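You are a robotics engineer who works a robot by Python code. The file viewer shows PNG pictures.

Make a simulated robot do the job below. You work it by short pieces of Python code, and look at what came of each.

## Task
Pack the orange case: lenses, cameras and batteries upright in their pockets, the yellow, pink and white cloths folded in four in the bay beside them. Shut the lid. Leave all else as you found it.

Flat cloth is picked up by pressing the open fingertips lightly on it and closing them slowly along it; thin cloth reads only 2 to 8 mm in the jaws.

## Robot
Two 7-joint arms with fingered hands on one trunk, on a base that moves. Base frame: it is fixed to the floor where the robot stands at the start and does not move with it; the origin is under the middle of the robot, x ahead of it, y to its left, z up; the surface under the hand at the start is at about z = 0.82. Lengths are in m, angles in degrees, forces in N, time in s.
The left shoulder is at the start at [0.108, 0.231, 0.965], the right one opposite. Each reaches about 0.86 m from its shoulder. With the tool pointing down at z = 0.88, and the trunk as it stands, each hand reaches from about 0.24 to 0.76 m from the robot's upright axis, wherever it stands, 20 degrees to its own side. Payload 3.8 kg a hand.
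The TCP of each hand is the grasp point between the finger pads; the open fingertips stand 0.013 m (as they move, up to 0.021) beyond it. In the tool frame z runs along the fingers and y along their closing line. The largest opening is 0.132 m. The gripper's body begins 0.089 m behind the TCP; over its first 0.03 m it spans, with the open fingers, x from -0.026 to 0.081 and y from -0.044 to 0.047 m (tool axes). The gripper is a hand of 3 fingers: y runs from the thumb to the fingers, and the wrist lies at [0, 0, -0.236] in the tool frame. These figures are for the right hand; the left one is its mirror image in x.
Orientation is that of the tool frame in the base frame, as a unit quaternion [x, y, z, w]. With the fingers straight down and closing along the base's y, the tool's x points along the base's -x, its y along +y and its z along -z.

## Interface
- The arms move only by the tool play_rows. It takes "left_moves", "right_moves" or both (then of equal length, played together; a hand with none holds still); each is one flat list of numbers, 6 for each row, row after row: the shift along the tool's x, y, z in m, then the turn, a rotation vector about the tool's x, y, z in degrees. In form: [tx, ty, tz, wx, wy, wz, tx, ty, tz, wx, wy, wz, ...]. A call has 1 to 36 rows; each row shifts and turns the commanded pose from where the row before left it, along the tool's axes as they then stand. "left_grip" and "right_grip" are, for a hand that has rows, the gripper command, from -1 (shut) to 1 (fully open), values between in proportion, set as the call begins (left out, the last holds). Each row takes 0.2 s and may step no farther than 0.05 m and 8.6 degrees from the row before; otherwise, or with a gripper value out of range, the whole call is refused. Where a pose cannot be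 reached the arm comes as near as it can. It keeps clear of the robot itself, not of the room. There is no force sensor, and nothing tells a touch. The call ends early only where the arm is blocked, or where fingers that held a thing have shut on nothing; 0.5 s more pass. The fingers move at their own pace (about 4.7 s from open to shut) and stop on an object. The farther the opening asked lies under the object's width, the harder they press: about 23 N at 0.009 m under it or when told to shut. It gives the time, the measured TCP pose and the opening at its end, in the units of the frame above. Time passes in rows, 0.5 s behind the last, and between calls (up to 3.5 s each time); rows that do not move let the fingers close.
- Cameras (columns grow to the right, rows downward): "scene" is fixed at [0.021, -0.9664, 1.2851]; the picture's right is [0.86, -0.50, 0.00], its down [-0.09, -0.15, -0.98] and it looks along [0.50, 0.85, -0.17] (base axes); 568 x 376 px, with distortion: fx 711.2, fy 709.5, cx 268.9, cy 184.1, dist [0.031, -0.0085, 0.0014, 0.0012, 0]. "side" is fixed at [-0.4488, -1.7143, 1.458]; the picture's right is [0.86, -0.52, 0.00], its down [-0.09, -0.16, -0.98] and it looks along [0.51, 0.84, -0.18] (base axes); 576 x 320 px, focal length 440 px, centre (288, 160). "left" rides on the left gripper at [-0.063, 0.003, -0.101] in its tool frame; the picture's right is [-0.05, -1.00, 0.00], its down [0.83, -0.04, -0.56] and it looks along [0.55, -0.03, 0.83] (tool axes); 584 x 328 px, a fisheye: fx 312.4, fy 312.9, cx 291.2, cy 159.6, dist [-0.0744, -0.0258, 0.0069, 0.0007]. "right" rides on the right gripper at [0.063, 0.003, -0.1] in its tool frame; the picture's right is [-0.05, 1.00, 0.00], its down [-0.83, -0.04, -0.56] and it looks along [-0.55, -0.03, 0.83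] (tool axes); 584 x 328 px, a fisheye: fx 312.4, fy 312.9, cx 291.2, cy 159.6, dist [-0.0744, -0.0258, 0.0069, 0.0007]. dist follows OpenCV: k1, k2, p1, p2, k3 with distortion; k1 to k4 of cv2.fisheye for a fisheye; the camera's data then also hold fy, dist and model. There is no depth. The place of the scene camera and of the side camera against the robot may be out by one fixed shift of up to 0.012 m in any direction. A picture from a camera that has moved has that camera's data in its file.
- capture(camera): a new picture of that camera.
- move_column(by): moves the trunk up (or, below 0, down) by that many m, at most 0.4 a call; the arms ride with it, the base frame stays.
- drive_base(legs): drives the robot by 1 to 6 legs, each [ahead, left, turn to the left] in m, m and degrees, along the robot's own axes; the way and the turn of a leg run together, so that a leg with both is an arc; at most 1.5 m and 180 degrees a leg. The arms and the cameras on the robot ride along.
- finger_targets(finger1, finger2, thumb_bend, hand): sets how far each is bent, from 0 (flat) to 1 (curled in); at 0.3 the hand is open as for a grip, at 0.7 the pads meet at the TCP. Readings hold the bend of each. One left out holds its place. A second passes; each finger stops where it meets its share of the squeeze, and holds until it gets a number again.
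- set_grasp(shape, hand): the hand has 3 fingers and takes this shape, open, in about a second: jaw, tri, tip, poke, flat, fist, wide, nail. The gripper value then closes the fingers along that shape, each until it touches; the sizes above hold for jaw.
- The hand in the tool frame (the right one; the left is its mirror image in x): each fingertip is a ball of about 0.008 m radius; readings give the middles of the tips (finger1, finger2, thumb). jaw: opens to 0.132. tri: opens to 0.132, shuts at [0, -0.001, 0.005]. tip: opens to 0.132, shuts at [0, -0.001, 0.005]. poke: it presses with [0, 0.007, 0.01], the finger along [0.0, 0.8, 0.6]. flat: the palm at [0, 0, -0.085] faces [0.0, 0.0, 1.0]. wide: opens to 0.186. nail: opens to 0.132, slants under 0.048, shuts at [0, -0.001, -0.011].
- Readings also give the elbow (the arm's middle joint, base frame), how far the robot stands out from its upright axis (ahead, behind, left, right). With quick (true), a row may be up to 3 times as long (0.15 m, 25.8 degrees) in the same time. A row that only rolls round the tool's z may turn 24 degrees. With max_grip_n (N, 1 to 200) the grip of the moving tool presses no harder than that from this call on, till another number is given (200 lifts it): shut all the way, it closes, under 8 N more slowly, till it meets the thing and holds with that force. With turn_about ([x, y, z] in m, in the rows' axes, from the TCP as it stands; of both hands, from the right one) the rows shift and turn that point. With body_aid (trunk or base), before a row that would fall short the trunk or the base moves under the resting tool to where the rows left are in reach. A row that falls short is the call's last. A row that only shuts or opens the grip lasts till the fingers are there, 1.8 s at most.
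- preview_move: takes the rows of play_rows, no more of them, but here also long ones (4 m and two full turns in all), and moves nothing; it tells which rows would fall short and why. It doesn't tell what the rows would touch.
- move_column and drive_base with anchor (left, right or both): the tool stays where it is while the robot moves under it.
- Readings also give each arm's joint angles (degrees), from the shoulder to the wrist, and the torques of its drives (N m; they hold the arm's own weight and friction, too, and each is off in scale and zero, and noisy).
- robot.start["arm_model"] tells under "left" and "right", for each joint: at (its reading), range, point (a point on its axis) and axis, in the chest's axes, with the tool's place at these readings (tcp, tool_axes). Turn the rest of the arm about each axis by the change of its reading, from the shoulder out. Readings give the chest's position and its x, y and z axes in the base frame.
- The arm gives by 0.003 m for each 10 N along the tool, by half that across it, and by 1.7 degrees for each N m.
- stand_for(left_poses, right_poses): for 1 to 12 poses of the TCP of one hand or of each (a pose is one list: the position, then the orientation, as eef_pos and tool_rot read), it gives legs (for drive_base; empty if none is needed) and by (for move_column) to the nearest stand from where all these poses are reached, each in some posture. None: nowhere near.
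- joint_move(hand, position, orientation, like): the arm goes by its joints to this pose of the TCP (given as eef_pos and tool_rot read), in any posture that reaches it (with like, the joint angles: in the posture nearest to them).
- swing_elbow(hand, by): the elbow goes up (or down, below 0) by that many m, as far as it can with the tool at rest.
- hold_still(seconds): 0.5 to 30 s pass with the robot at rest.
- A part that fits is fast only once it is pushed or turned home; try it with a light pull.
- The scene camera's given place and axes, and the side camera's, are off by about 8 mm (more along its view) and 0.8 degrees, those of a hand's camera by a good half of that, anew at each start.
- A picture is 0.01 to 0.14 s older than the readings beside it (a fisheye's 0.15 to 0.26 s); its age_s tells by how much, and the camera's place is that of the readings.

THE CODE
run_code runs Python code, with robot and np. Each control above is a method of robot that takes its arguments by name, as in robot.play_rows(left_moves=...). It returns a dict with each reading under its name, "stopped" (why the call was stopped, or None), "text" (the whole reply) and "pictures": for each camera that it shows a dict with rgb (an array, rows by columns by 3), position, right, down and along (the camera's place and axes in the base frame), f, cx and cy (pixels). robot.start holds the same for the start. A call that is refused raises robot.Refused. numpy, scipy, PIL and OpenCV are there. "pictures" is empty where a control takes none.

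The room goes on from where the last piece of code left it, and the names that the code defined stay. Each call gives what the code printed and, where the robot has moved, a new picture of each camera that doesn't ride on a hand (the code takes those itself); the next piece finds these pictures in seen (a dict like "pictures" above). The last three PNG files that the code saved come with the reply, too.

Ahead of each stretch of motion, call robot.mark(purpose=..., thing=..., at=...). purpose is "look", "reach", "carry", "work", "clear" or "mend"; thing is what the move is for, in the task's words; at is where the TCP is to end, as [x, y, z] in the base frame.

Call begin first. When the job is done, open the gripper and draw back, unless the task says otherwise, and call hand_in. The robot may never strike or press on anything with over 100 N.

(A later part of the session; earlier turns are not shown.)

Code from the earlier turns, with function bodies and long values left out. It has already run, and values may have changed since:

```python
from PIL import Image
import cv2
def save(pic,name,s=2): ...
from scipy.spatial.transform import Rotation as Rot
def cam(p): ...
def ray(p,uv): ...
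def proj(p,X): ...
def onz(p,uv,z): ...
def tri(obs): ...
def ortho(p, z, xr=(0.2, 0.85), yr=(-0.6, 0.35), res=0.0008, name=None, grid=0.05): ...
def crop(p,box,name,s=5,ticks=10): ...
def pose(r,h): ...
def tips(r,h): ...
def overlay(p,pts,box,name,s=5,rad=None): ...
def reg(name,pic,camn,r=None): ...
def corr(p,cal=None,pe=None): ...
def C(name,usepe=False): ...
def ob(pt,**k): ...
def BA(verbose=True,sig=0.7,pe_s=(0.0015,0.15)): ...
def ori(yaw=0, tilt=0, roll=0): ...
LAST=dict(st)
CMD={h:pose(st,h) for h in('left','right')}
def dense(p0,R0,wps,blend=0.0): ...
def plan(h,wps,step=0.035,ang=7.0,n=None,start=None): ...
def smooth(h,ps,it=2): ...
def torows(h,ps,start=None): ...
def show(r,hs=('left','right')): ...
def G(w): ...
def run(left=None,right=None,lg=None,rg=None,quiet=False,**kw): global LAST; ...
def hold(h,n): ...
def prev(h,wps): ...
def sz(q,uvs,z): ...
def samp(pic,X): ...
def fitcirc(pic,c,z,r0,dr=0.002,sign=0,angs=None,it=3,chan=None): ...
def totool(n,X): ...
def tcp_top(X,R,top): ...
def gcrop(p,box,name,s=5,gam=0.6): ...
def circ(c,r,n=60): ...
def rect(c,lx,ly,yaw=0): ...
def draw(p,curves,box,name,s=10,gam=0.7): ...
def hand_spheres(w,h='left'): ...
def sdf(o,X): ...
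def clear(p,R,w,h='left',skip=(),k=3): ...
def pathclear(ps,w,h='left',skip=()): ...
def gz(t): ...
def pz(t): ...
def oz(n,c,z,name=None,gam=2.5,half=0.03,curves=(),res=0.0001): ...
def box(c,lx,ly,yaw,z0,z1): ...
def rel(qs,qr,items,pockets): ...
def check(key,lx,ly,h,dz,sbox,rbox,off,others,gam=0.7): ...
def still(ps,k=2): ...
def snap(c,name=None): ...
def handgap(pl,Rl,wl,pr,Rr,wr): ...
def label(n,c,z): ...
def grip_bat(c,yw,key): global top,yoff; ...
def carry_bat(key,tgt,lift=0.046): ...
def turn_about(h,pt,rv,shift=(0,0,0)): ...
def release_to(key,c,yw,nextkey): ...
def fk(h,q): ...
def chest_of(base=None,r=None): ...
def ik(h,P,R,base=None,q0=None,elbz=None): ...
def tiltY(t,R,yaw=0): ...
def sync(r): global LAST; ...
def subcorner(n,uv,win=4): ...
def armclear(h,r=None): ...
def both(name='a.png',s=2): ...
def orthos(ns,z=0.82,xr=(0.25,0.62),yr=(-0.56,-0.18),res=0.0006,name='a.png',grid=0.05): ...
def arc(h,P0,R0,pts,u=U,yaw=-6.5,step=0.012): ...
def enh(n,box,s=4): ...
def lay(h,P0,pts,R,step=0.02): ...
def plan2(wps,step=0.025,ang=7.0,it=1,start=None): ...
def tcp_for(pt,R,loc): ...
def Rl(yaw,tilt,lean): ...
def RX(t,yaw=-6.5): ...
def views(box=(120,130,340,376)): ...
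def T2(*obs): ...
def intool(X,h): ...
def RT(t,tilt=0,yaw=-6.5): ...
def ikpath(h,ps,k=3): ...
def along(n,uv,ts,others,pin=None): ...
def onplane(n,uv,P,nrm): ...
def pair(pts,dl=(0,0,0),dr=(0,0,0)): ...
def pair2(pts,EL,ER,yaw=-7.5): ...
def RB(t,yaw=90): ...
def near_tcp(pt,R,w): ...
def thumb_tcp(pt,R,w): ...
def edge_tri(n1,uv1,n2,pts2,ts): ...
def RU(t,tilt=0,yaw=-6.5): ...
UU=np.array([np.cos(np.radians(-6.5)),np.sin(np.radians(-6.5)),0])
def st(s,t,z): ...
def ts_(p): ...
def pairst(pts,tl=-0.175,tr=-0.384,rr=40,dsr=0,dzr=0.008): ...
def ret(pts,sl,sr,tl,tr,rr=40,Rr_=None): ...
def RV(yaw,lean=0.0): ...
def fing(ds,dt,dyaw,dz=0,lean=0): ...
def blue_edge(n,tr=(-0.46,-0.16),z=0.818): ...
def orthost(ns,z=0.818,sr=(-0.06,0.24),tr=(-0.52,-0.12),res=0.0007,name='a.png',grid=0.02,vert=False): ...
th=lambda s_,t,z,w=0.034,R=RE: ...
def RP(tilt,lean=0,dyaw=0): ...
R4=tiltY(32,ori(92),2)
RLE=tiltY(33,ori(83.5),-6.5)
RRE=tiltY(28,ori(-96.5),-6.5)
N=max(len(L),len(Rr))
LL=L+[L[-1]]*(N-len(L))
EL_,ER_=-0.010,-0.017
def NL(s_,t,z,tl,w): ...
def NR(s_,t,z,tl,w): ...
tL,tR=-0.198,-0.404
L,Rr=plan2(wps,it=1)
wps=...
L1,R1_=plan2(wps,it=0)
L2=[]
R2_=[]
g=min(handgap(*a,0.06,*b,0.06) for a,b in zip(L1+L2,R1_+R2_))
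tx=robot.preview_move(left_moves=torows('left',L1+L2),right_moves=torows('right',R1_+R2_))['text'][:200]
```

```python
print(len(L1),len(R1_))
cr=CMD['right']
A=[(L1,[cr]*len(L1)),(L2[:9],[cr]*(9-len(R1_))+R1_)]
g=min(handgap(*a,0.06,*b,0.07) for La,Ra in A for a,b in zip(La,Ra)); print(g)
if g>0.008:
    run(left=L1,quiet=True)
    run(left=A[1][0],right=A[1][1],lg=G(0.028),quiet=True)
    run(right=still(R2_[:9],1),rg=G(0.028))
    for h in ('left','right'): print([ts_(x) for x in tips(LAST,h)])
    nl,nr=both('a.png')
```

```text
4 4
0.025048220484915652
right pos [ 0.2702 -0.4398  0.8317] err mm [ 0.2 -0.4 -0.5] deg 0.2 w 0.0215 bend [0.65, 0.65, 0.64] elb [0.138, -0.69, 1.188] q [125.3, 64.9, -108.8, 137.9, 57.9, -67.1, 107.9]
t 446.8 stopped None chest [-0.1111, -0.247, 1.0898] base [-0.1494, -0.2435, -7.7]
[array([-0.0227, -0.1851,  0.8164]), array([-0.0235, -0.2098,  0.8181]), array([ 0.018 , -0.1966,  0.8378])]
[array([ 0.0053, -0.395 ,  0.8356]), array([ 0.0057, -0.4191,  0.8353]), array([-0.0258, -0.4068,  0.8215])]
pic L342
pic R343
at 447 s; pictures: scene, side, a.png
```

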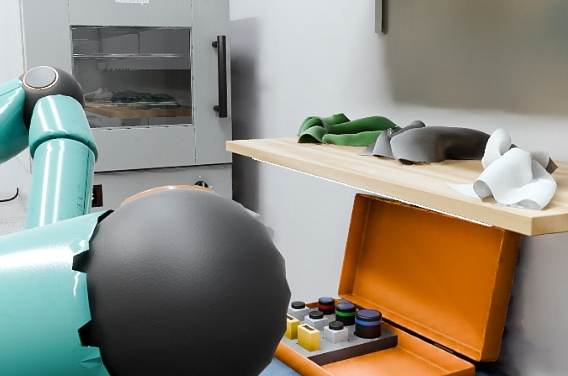

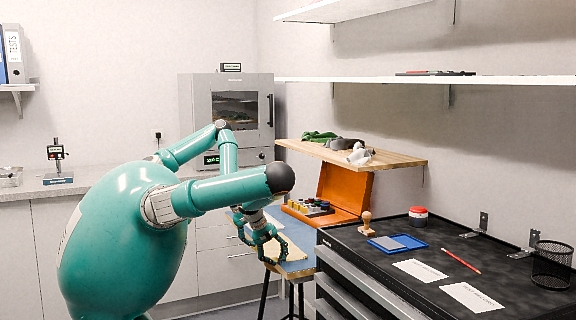

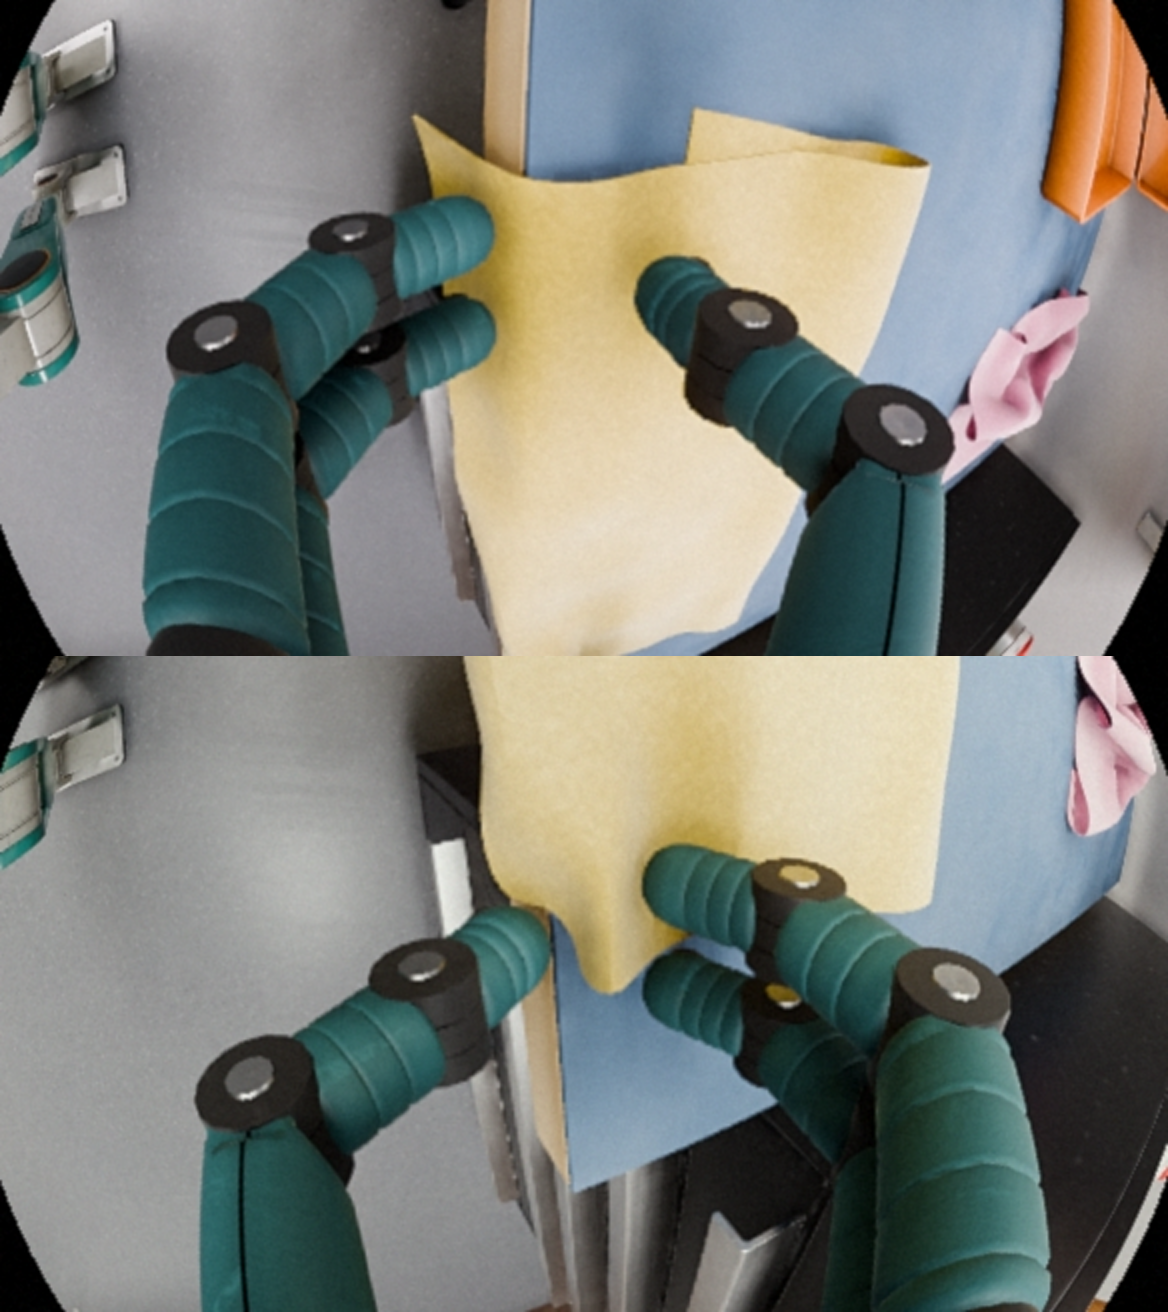

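```python
d=snap('side')
Image.fromarray(np.hstack([enh('D339',(225,225,305,285),8),enh(d,(225,225,305,285),8)])).save('a.png')
T2(('L337',(210,72.5)),('L342',(207,57.5)))
for n,uv in [('L337',(210,72.5)),('L340',(186.5,99)),('L342',(207,57.5))]:
    print(n,ts_(C(n)['position']),[ts_(onz(C(n),[uv],z)[0]).tolist() for z in (0.81,0.80,0.79,0.78,0.77)])
for n,uv in [('L342',(265,87)),('L340',(226,155)),('L337',(276,91))]:
    print('edge',n,[ts_(onz(C(n),[uv],z)[0]).tolist() for z in (0.818,)])
print('under',[ts_(onplane('L342',[(243,20)],st(-0.010,0,0),UU))])
Image.fromarray(enh('R343',(200,60,380,190),6)).save('b.png')
```

```text
pic D344
[ 0.2865 -0.2182  0.7605] [0.0083, 0.0083]
L337 [-0.0851 -0.131   0.9469] [[-0.0403, -0.1759, 0.81], [-0.037, -0.1791, 0.8], [-0.0338, -0.1824, 0.79], [-0.0305, -0.1857, 0.78], [-0.0272, -0.189, 0.77]]
L340 [-0.0362 -0.1337  0.9008] [[-0.0169, -0.1705, 0.81], [-0.0148, -0.1746, 0.8], [-0.0127, -0.1786, 0.79], [-0.0105, -0.1827, 0.78], [-0.0084, -0.1868, 0.77]]
L342 [-0.0508 -0.1333  0.9237] [[-0.0275, -0.1635, 0.81], [-0.0255, -0.1662, 0.8], [-0.0235, -0.1689, 0.79], [-0.0214, -0.1715, 0.78], [-0.0194, -0.1742, 0.77]]
edge L342 [[-0.0067, -0.1764, 0.818]]
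edge L340 [[-0.0074, -0.1899, 0.818]]
edge L337 [[-0.0079, -0.1892, 0.818]]
under [array([-0.01  , -0.1513,  0.8006])]
at 447 s; pictures: a.png, b.png
```

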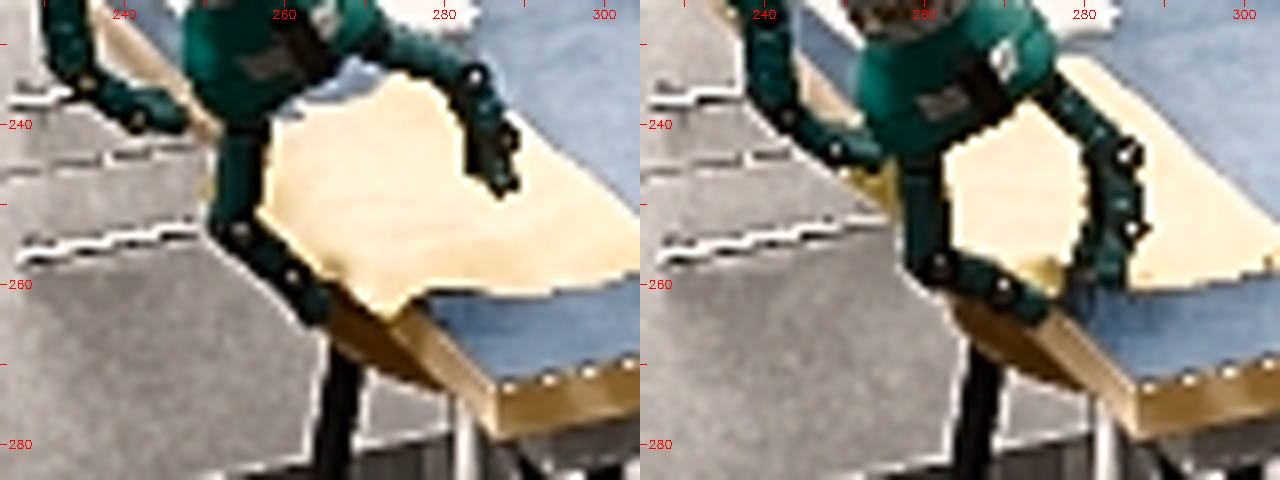

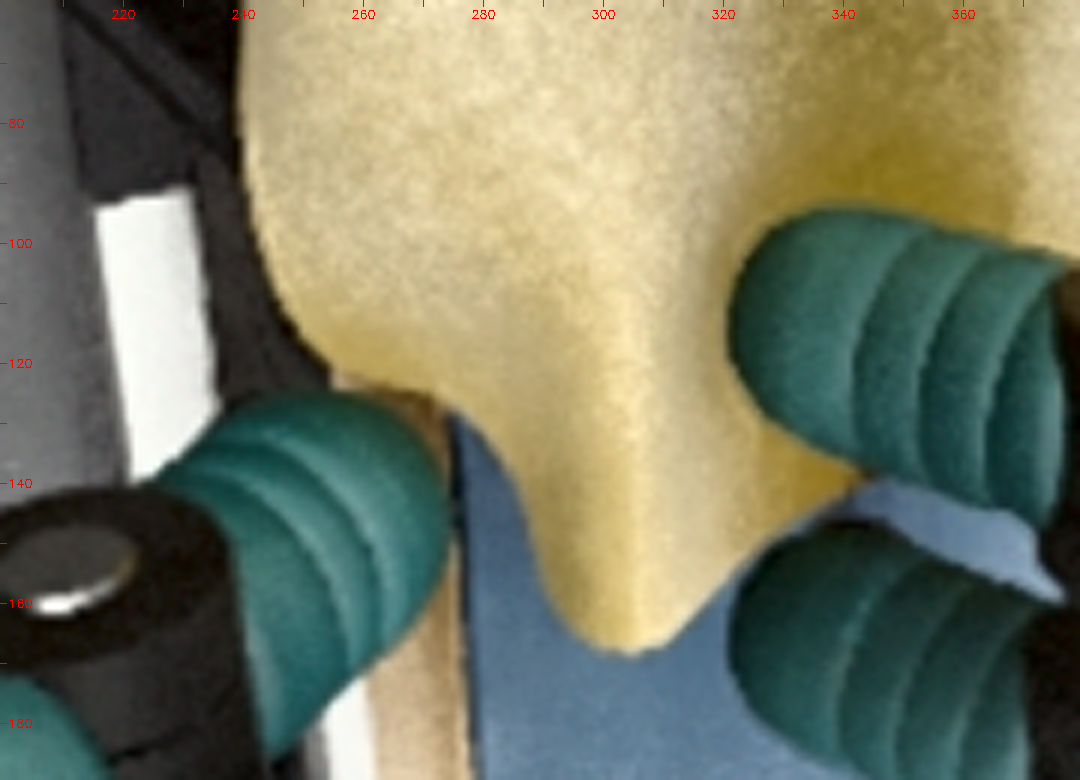

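```python
tL=-0.19
Lw=[NL(-0.048,tL,0.812,33,0.045)+(0.008,),NL(-0.056,tL,0.79,38,0.07)+(0.008,),NL(-0.048,tL,0.768,40,0.085)+(0.008,),NL(-0.014,tL,0.770,40,0.085)+(0.011,),NL(-0.018,tL,0.786,38,0.085)+(0.009,)]
L=smooth('left',plan('left',Lw,ang=4),1)
pr,Rq=CMD['right']
Rr=smooth('right',plan('right',[(pr-UU*0.008+[0,0,0.02],Rq,0.01),(st(0.0,-0.43,0.91),RU(15,15),0.02),(st(0.04,-0.43,0.99),RU(40,8),0.02)],ang=5))
N=max(len(L),len(Rr)); L=L+[L[-1]]*(N-len(L)); Rr=Rr+[Rr[-1]]*(N-len(Rr))
g=min(handgap(*a,0.08,*b,0.03) for a,b in zip(L,Rr)); print(N,g,pathclear(Rr,0.03,'right'))
tx=robot.preview_move(left_moves=torows('left',L),right_moves=torows('right',Rr))['text'][:200]; print(tx)
if tx.startswith('every') and g>0.01:
    robot.mark(purpose='mend',thing='yellow cloth corner',at=L[-1][0].round(3).tolist())
    run(left=still(L,2),right=still(Rr,2),lg=G(0.085),rg=G(0.032))
    print([ts_(x) for x in tips(LAST,'left')])
    nl,nr=both('a.png')
```

```text
14 0.06224297539087687 [('table', 18.1), ('chest', 61.6), ('stamp', 150.1), ('shelf', 191.9)]
every row is in reach
left fingertips at the last pose, as now bent (base frame): [[0.314, -0.215, 0.803], [0.31, -0.239, 0.804], [0.347, -0.231, 0.832]]
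right fingertips at the last pose, as now bent
left pos [ 0.3255 -0.229   0.8211] err mm [ 0.3 -0.7  0.1] deg 0.2 w 0.083 bend [0.44, 0.44, 0.45] elb [0.2682, -0.0221, 1.2222] q [135.3, 40.8, -123.1, 132.2, 45.2, -68.2, -42.9]
right pos [ 0.3197 -0.4696  0.9898] err mm [ 0.5 -0.5 -0.2] deg 0.2 w 0.0323 bend [0.6, 0.6, 0.6] elb [0.0229, -0.7701, 1.197] q [122.2, 90.0, -92.8, 110.2, 135.3, -53.0, 28.0]
t 450.3 stopped None chest [-0.1124, -0.2467, 1.0933] base [-0.1494, -0.2435, -7.7]
[array([-0.0183, -0.179 ,  0.7863]), array([-0.0172, -0.2024,  0.787 ]), array([ 0.0625, -0.1902,  0.8497])]
pic L345
pic R346
at 450 s; pictures: scene, side, a.png
```

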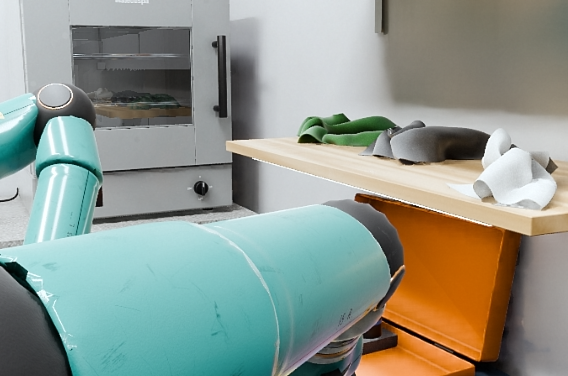

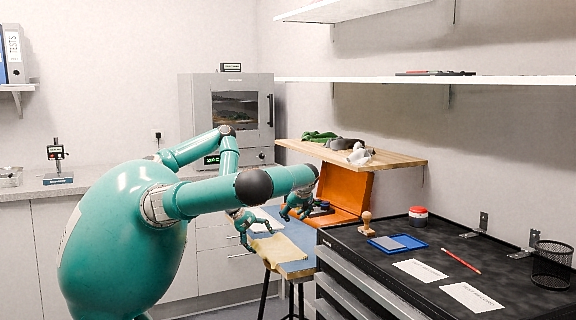

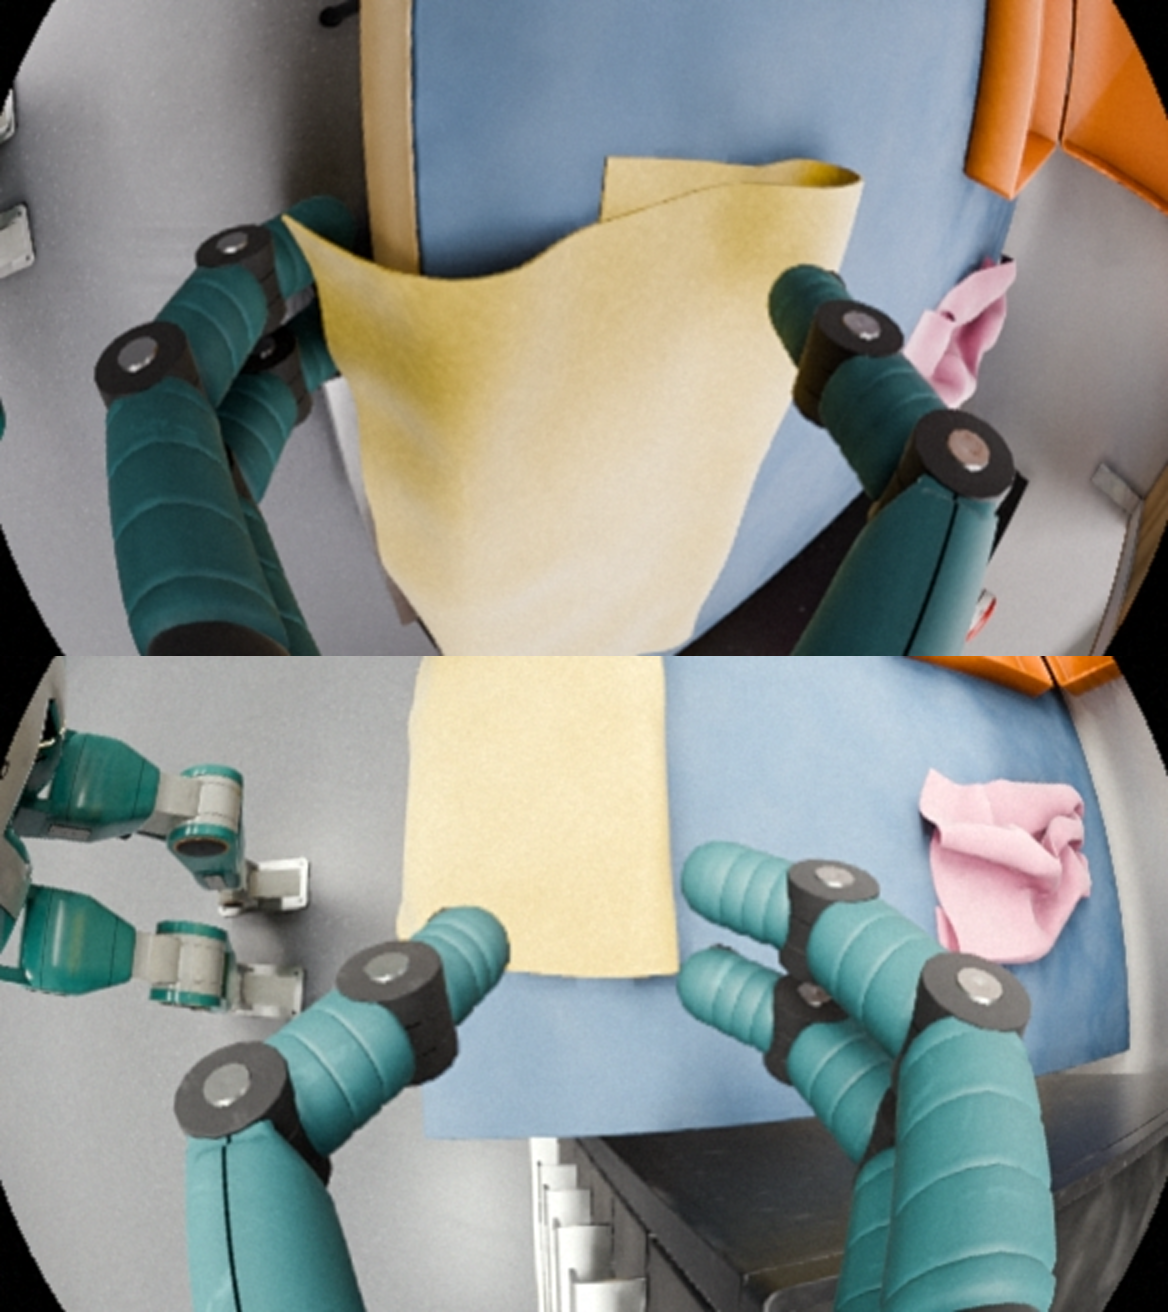

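```python
L2=[]
for i in range(1,16):
    w=max(0,0.083-0.0056*(i+0.5)); k=[0,4,9,15]
    L2.append(NL(np.interp(i,k,[-0.018,-0.022,-0.0235,-0.027]),np.interp(i,k,[-0.19,-0.192,-0.193,-0.193]),np.interp(i,k,[0.786,0.798,0.813,0.828]),np.interp(i,k,[38,36,33,30]),w))
robot.mark(purpose='mend',thing='yellow cloth corner',at=L2[-1][0].round(3).tolist())
run(left=still(L2,2),lg=-1)
print([ts_(x) for x in tips(LAST,'left')])
nl,nr=both('a.png')
```

```text
left pos [ 0.2845 -0.2265  0.8363] err mm [ 0.7  0.1 -0. ] deg 0.1 w 0.0 bend [0.72, 0.71, 0.7] elb [0.256, -0.0161, 1.2481] q [139.9, 42.9, -120.5, 136.1, 56.9, -63.6, -46.6]
t 454.2 stopped None chest [-0.1124, -0.2467, 1.0933] base [-0.1494, -0.2435, -7.7]
[array([-0.0221, -0.1805,  0.831 ]), array([-0.0213, -0.2048,  0.8286]), array([-0.0168, -0.1924,  0.8337])]
pic L347
pic R348
at 455 s; pictures: scene, side, a.png
```

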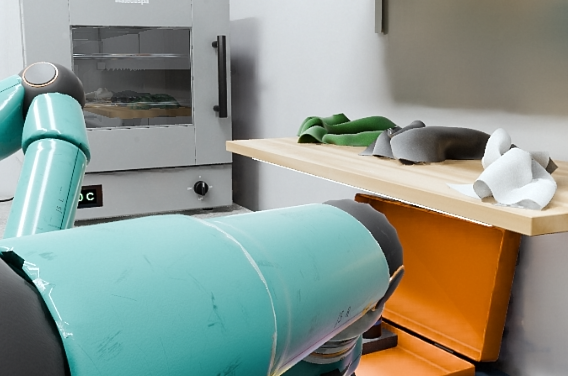

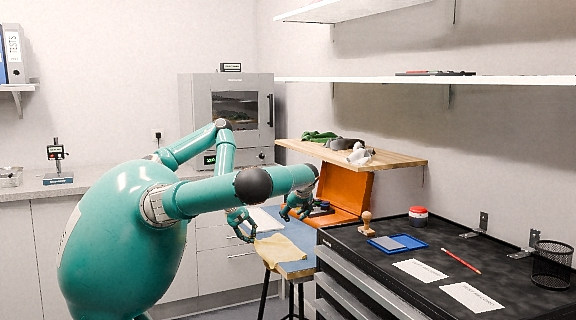

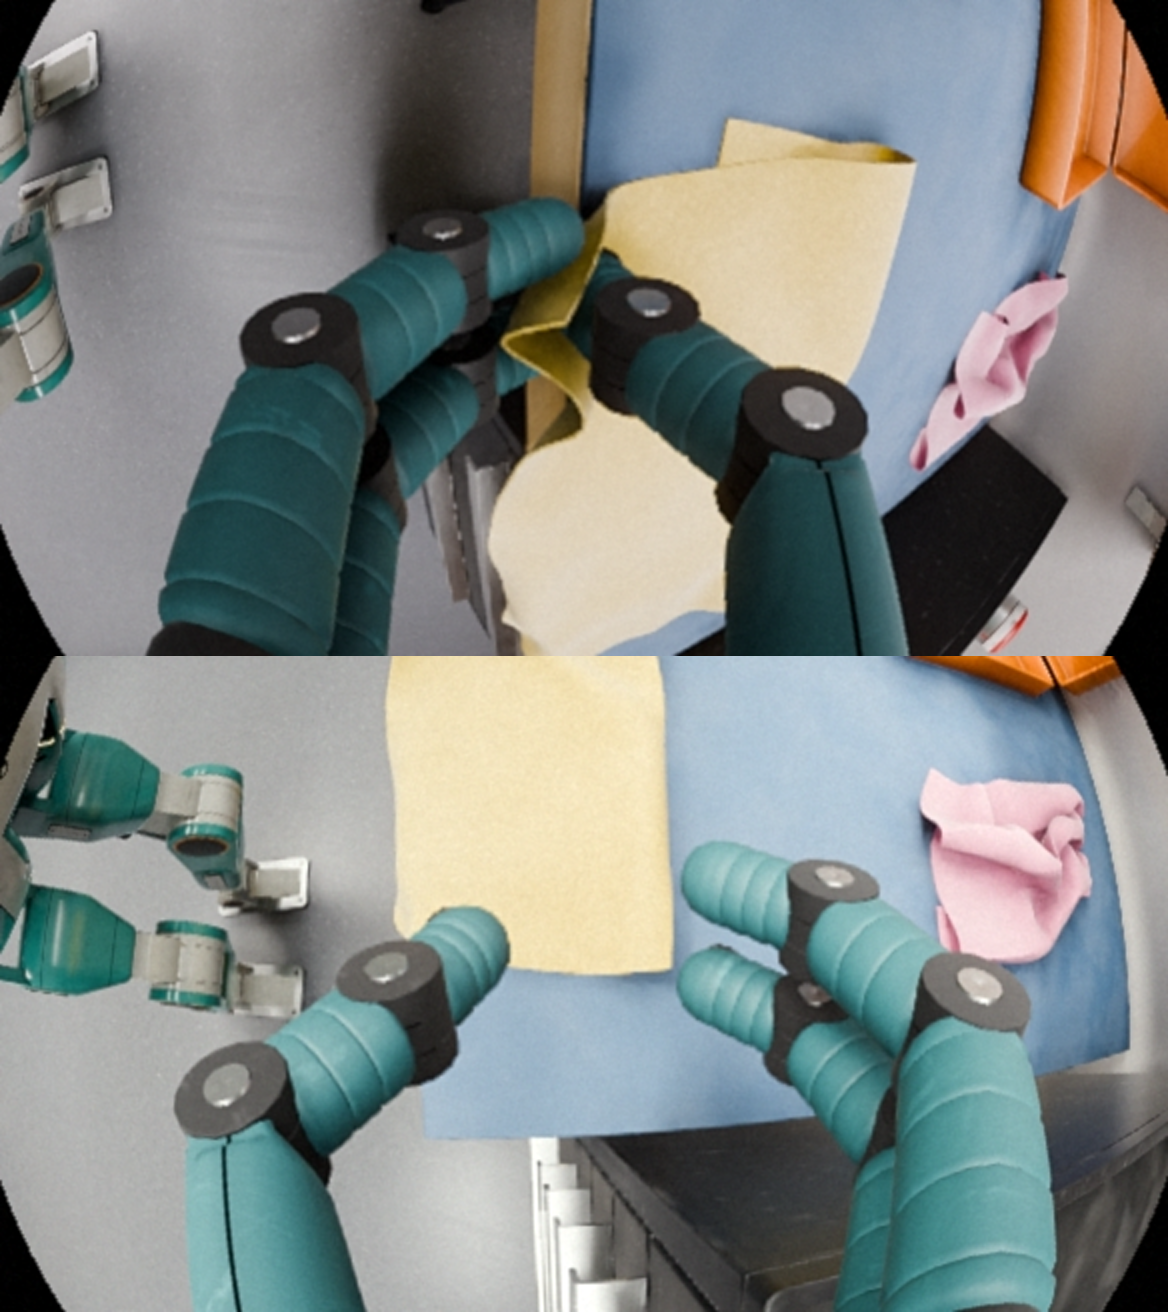

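```python
RLh=RT(0,10)
wps=[(st(0.0,-0.19,0.92),RT(0,22),st(0.035,-0.425,0.995),RU(50,6),0.028),(st(0.05,-0.18,1.06),RT(0,14),st(0.03,-0.39,1.0),RU(66,3,-10),0.034),(st(0.08,-0.17,1.195),RLh,st(0.035,-0.35,1.005),RU(80,0,-12),0.03)]
L,Rr=plan2(wps)
g=min(handgap(*a,0.0,*b,0.03) for a,b in zip(L,Rr)); print(len(L),g,pathclear(Rr,0.03,'right'),ikpath('right',Rr,20),ikpath('left',L,20))
robot.mark(purpose='work',thing='yellow cloth',at=L[-1][0].round(3).tolist())
run(left=still(L,6),right=still(Rr,6))
nl,nr,s=views((140,130,360,376)); d=snap('side')
Image.fromarray(enh(d,(240,135,330,245),8)).save('c.png')
```

```text
13 0.17379851834871388 [('chest', 63.9), ('stamp', 134.9), ('table', 148.7), ('shelf', 192.8)] [(12, [73, 81, -50, 111, 164, -38, 6], 0.0, [0.028, -0.784, 1.069])] [(12, [150, 53, -84, 74, 115, -105, -123], 0.0, [0.213, 0.029, 1.311])]
left pos [ 0.3895 -0.2155  1.1946] err mm [ 1.2 -0.2 -0.4] deg 0.2 w 0.0 bend [0.72, 0.72, 0.7] elb [0.1979, 0.027, 1.3282] q [155.7, 52.8, -94.3, 73.1, 120.5, -100.2, -126.3]
right pos [ 0.3243 -0.3904  1.0049] err mm [ 1.1 -1.3 -0.1] deg 0.1 w 0.0323 bend [0.6, 0.6, 0.6] elb [0.028, -0.784, 1.0672] q [72.7, 80.6, -49.8, 110.6, 163.7, -38.7, 6.7]
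t 458.6 stopped None chest [-0.112, -0.2469, 1.0922] base [-0.1494, -0.2435, -7.7]
pic L349
pic R350
pic S351
pic D352
at 460 s; pictures: scene, side, a.png, b.png, c.png
```

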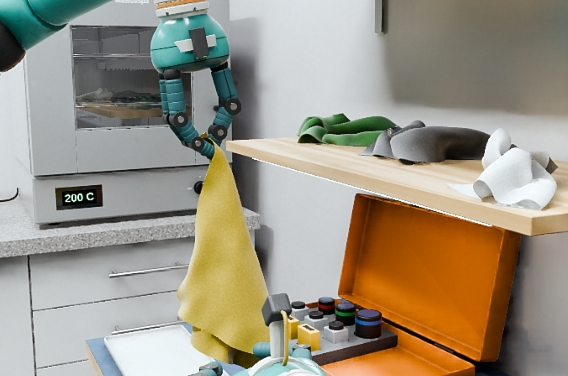

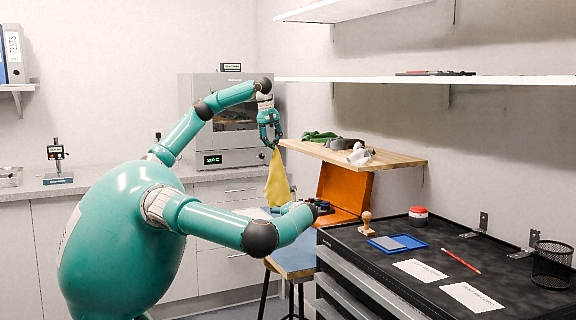

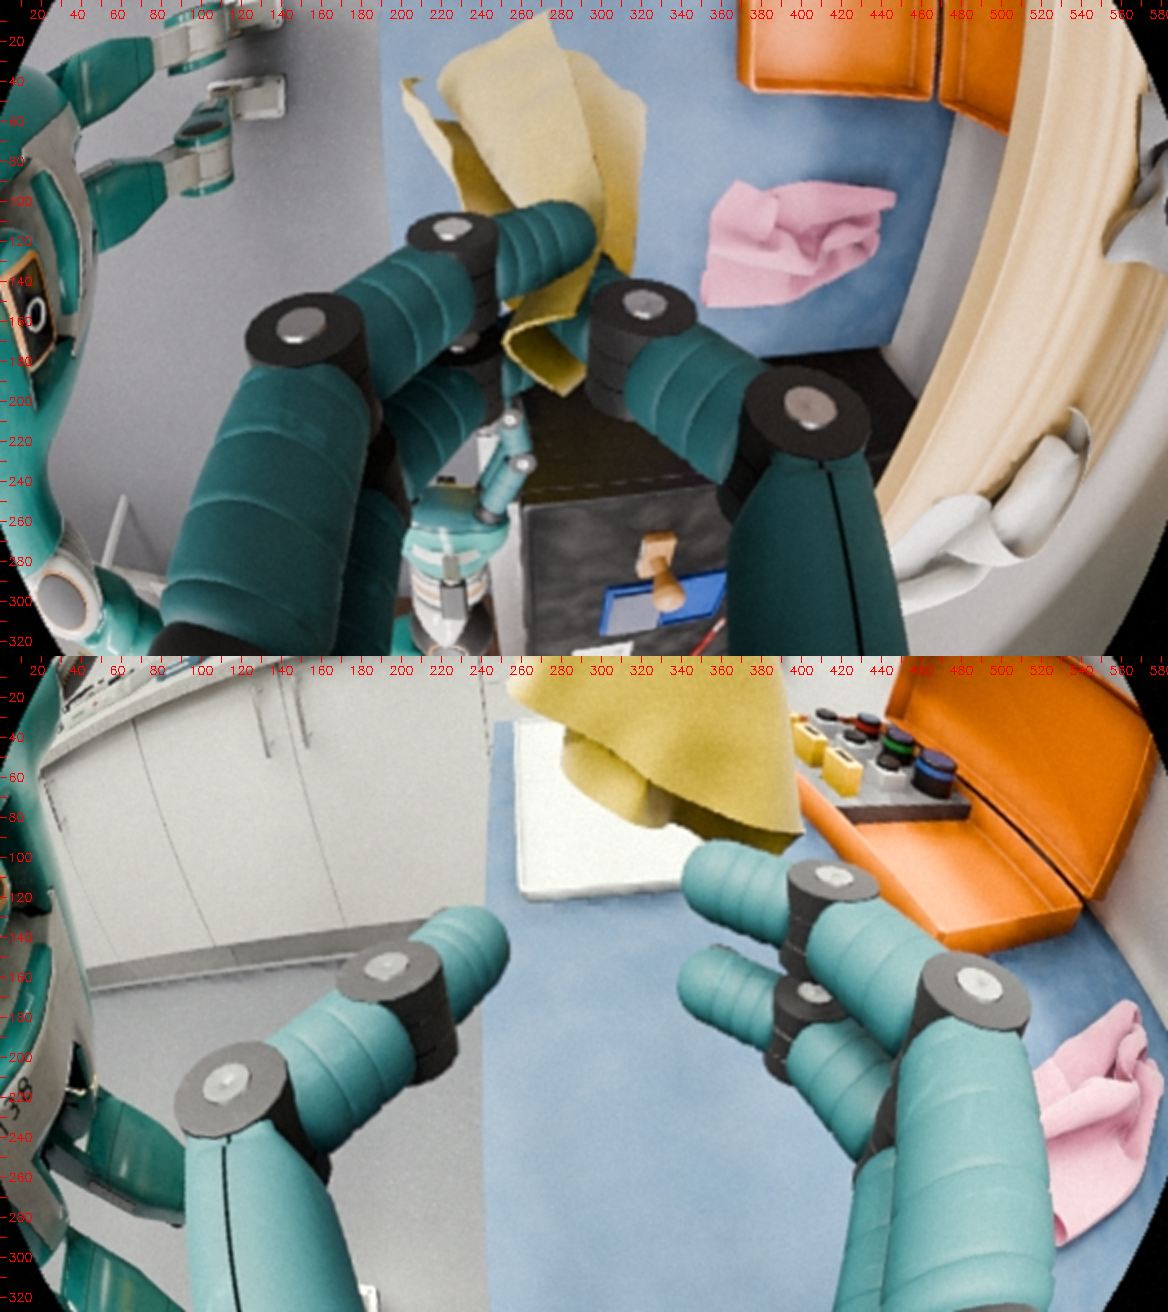

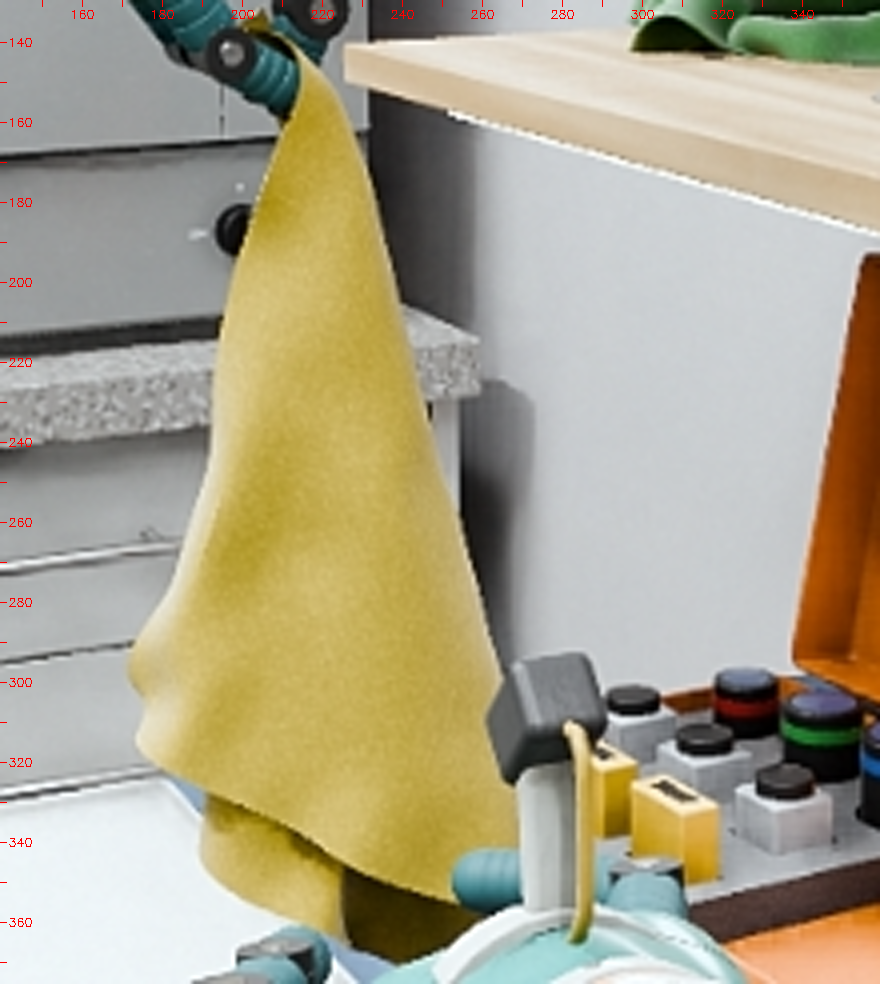

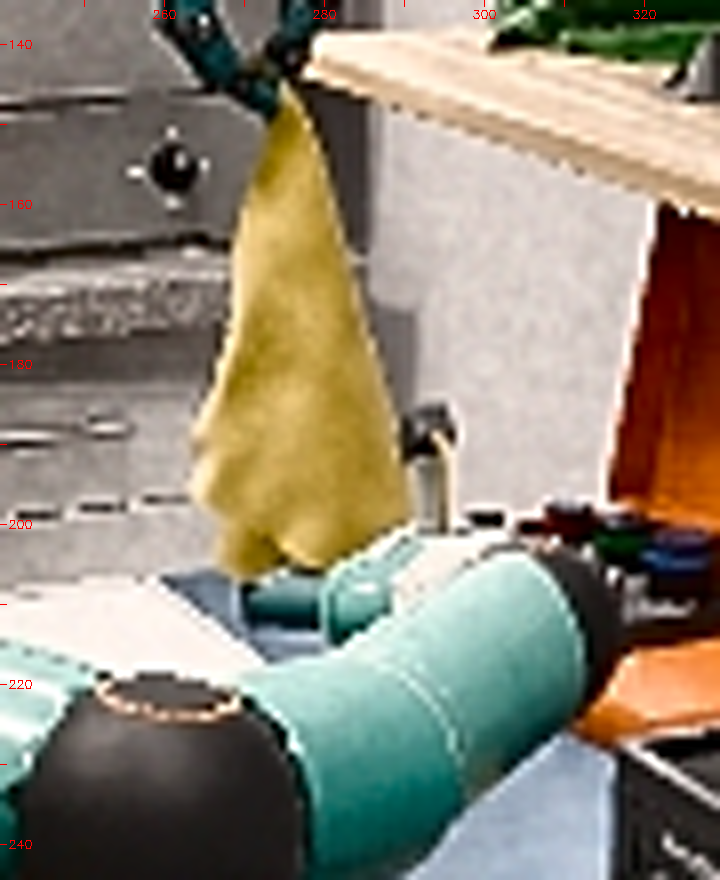

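```python
robot.mark(purpose='reach',thing='yellow cloth corner',at=st(0.085,-0.34,1.02).round(3).tolist())
RLh=tiltY(8,ori(83.5+120),-6.5)
L,Rr=plan2([(st(0.08,-0.17,1.195),RLh,st(0.085,-0.335,1.02),RU(80,0,-14),0.02)],ang=8.2)
print(len(L),pathclear(L,0,'left'),pathclear(Rr,0.03,'right'),ikpath('right',Rr,20),ikpath('left',L,20))
run(left=still(L,7),right=still(Rr,7))
nl,nr,s=views((140,130,360,376)); d=snap('side')
Image.fromarray(enh(d,(240,135,330,245),8)).save('c.png')
```

```text
15 [('shelf', 162.4), ('upper', 184.6), ('tray', 355.2), ('table', 361.8)] [('chest', 55.7), ('stamp', 100.6), ('table', 149.7), ('shelf', 152.2)] [(14, [81, 75, -53, 102, 160, -39, 12], 0.0, [0.065, -0.765, 1.066])] [(14, [167, 49, -118, 71, 136, -92, -15], 0.0, [0.162, 0.008, 1.366])]
left pos [ 0.3896 -0.2157  1.1951] err mm [ 1.3 -0.4  0.1] deg 0.2 w 0.0 bend [0.72, 0.71, 0.7] elb [0.187, 0.0181, 1.343] q [159.6, 51.2, -103.1, 70.5, 127.1, -97.9, -10.1]
right pos [ 0.3747 -0.3809  1.0194] err mm [ 0.1 -1.1 -0.6] deg 0.2 w 0.0323 bend [0.6, 0.6, 0.6] elb [0.064, -0.7559, 1.0141] q [69.4, 67.1, -35.3, 101.1, 141.7, -44.9, 25.8]
t 465.2 stopped None chest [-0.1122, -0.2468, 1.0934] base [-0.1494, -0.2435, -7.7]
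pic L353
pic R354
pic S355
pic D356
at 467 s; pictures: scene, side, a.png, b.png, c.png
```

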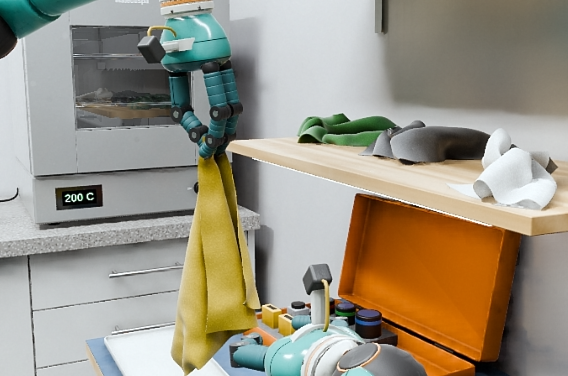

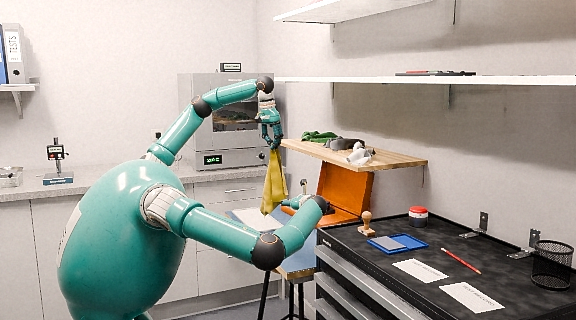

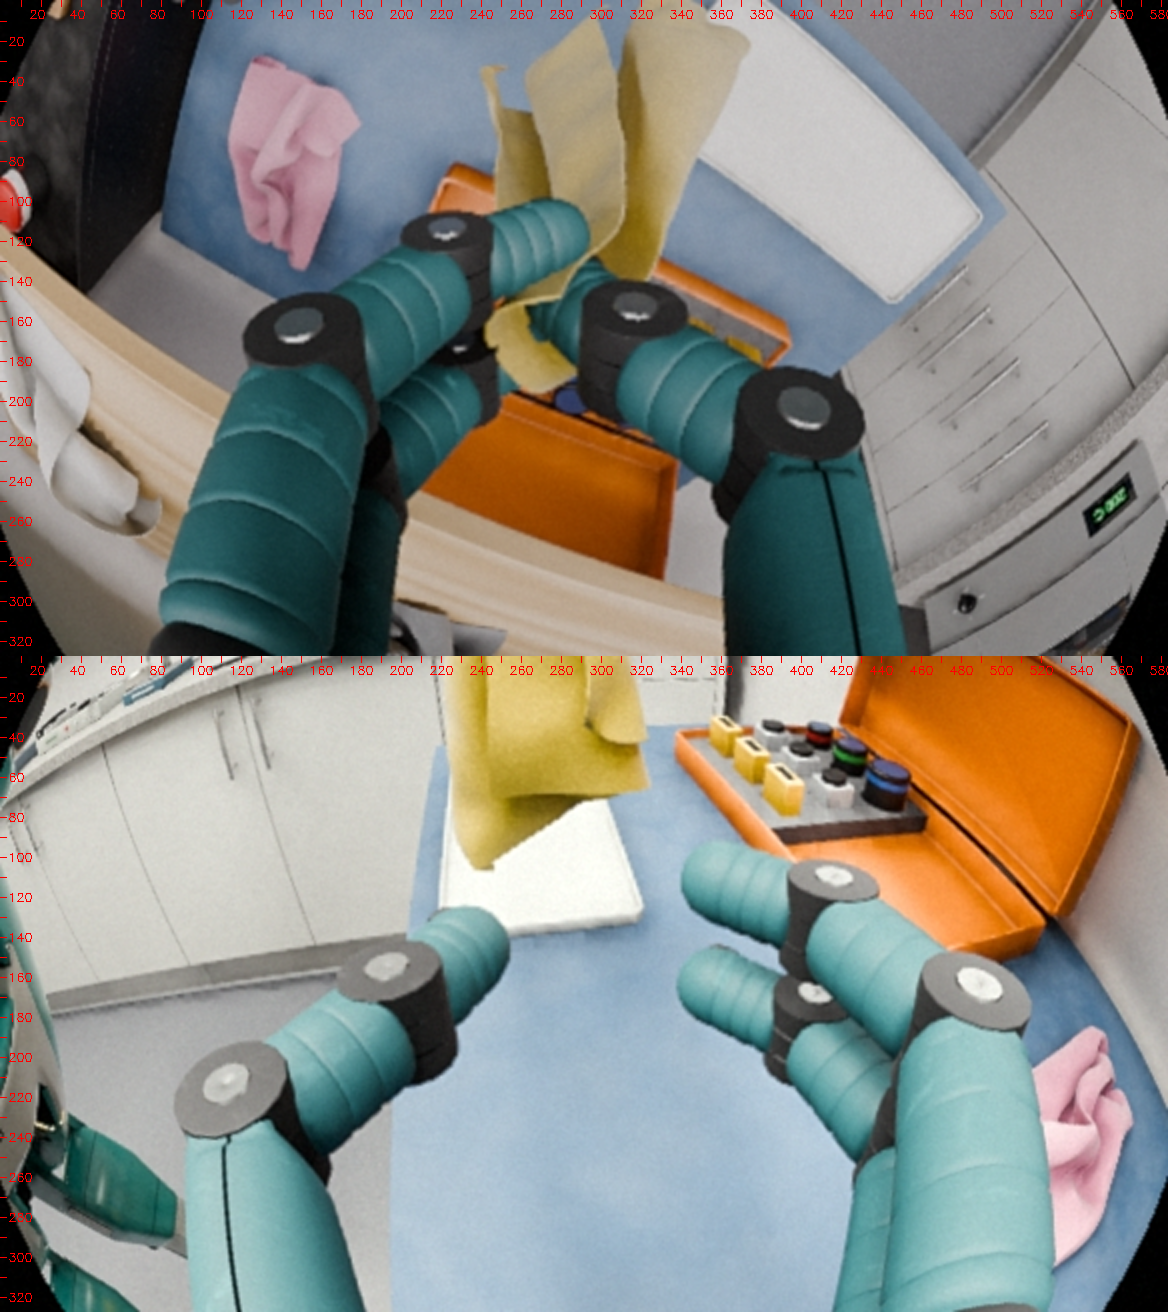

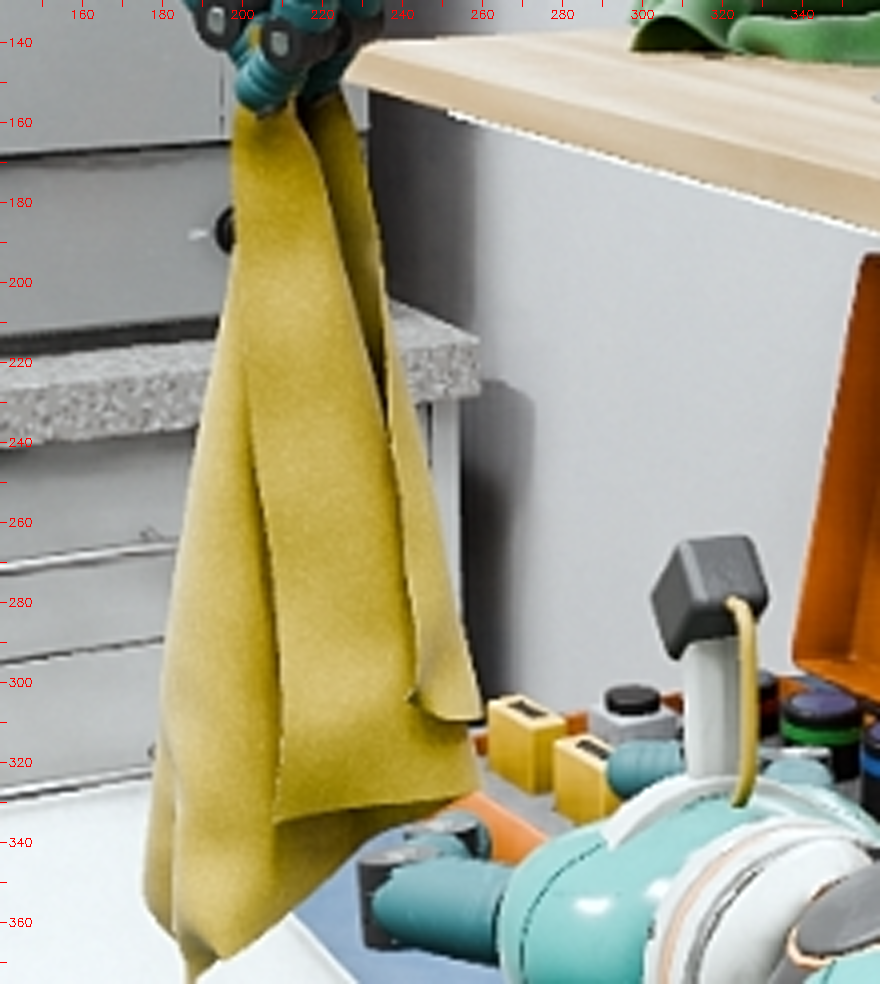

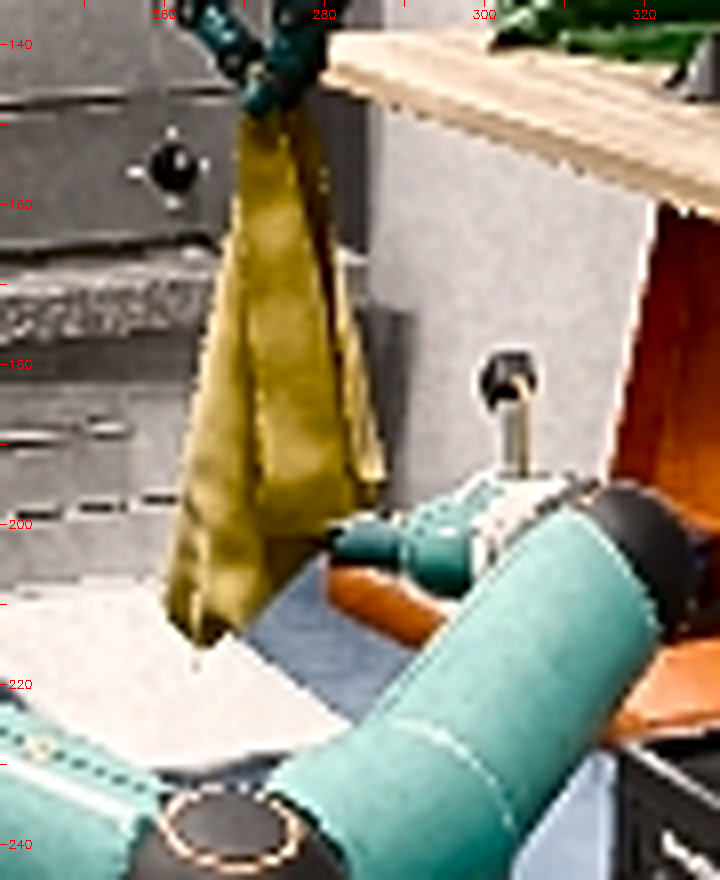

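```python
nl=snap('left');nr=snap('right');s=snap('scene')
Image.fromarray(np.hstack([enh(nl,(225,0,325,100),6),enh(nr,(260,0,345,85),7)[:600] if False else cv2.resize(enh(nr,(260,0,345,85),7),(600,600))])).save('a.png')
Image.fromarray(enh(s,(200,260,280,345),9)).save('b.png')
```

```text
pic L357
pic R358
pic S359
at 469 s; pictures: a.png, b.png
```

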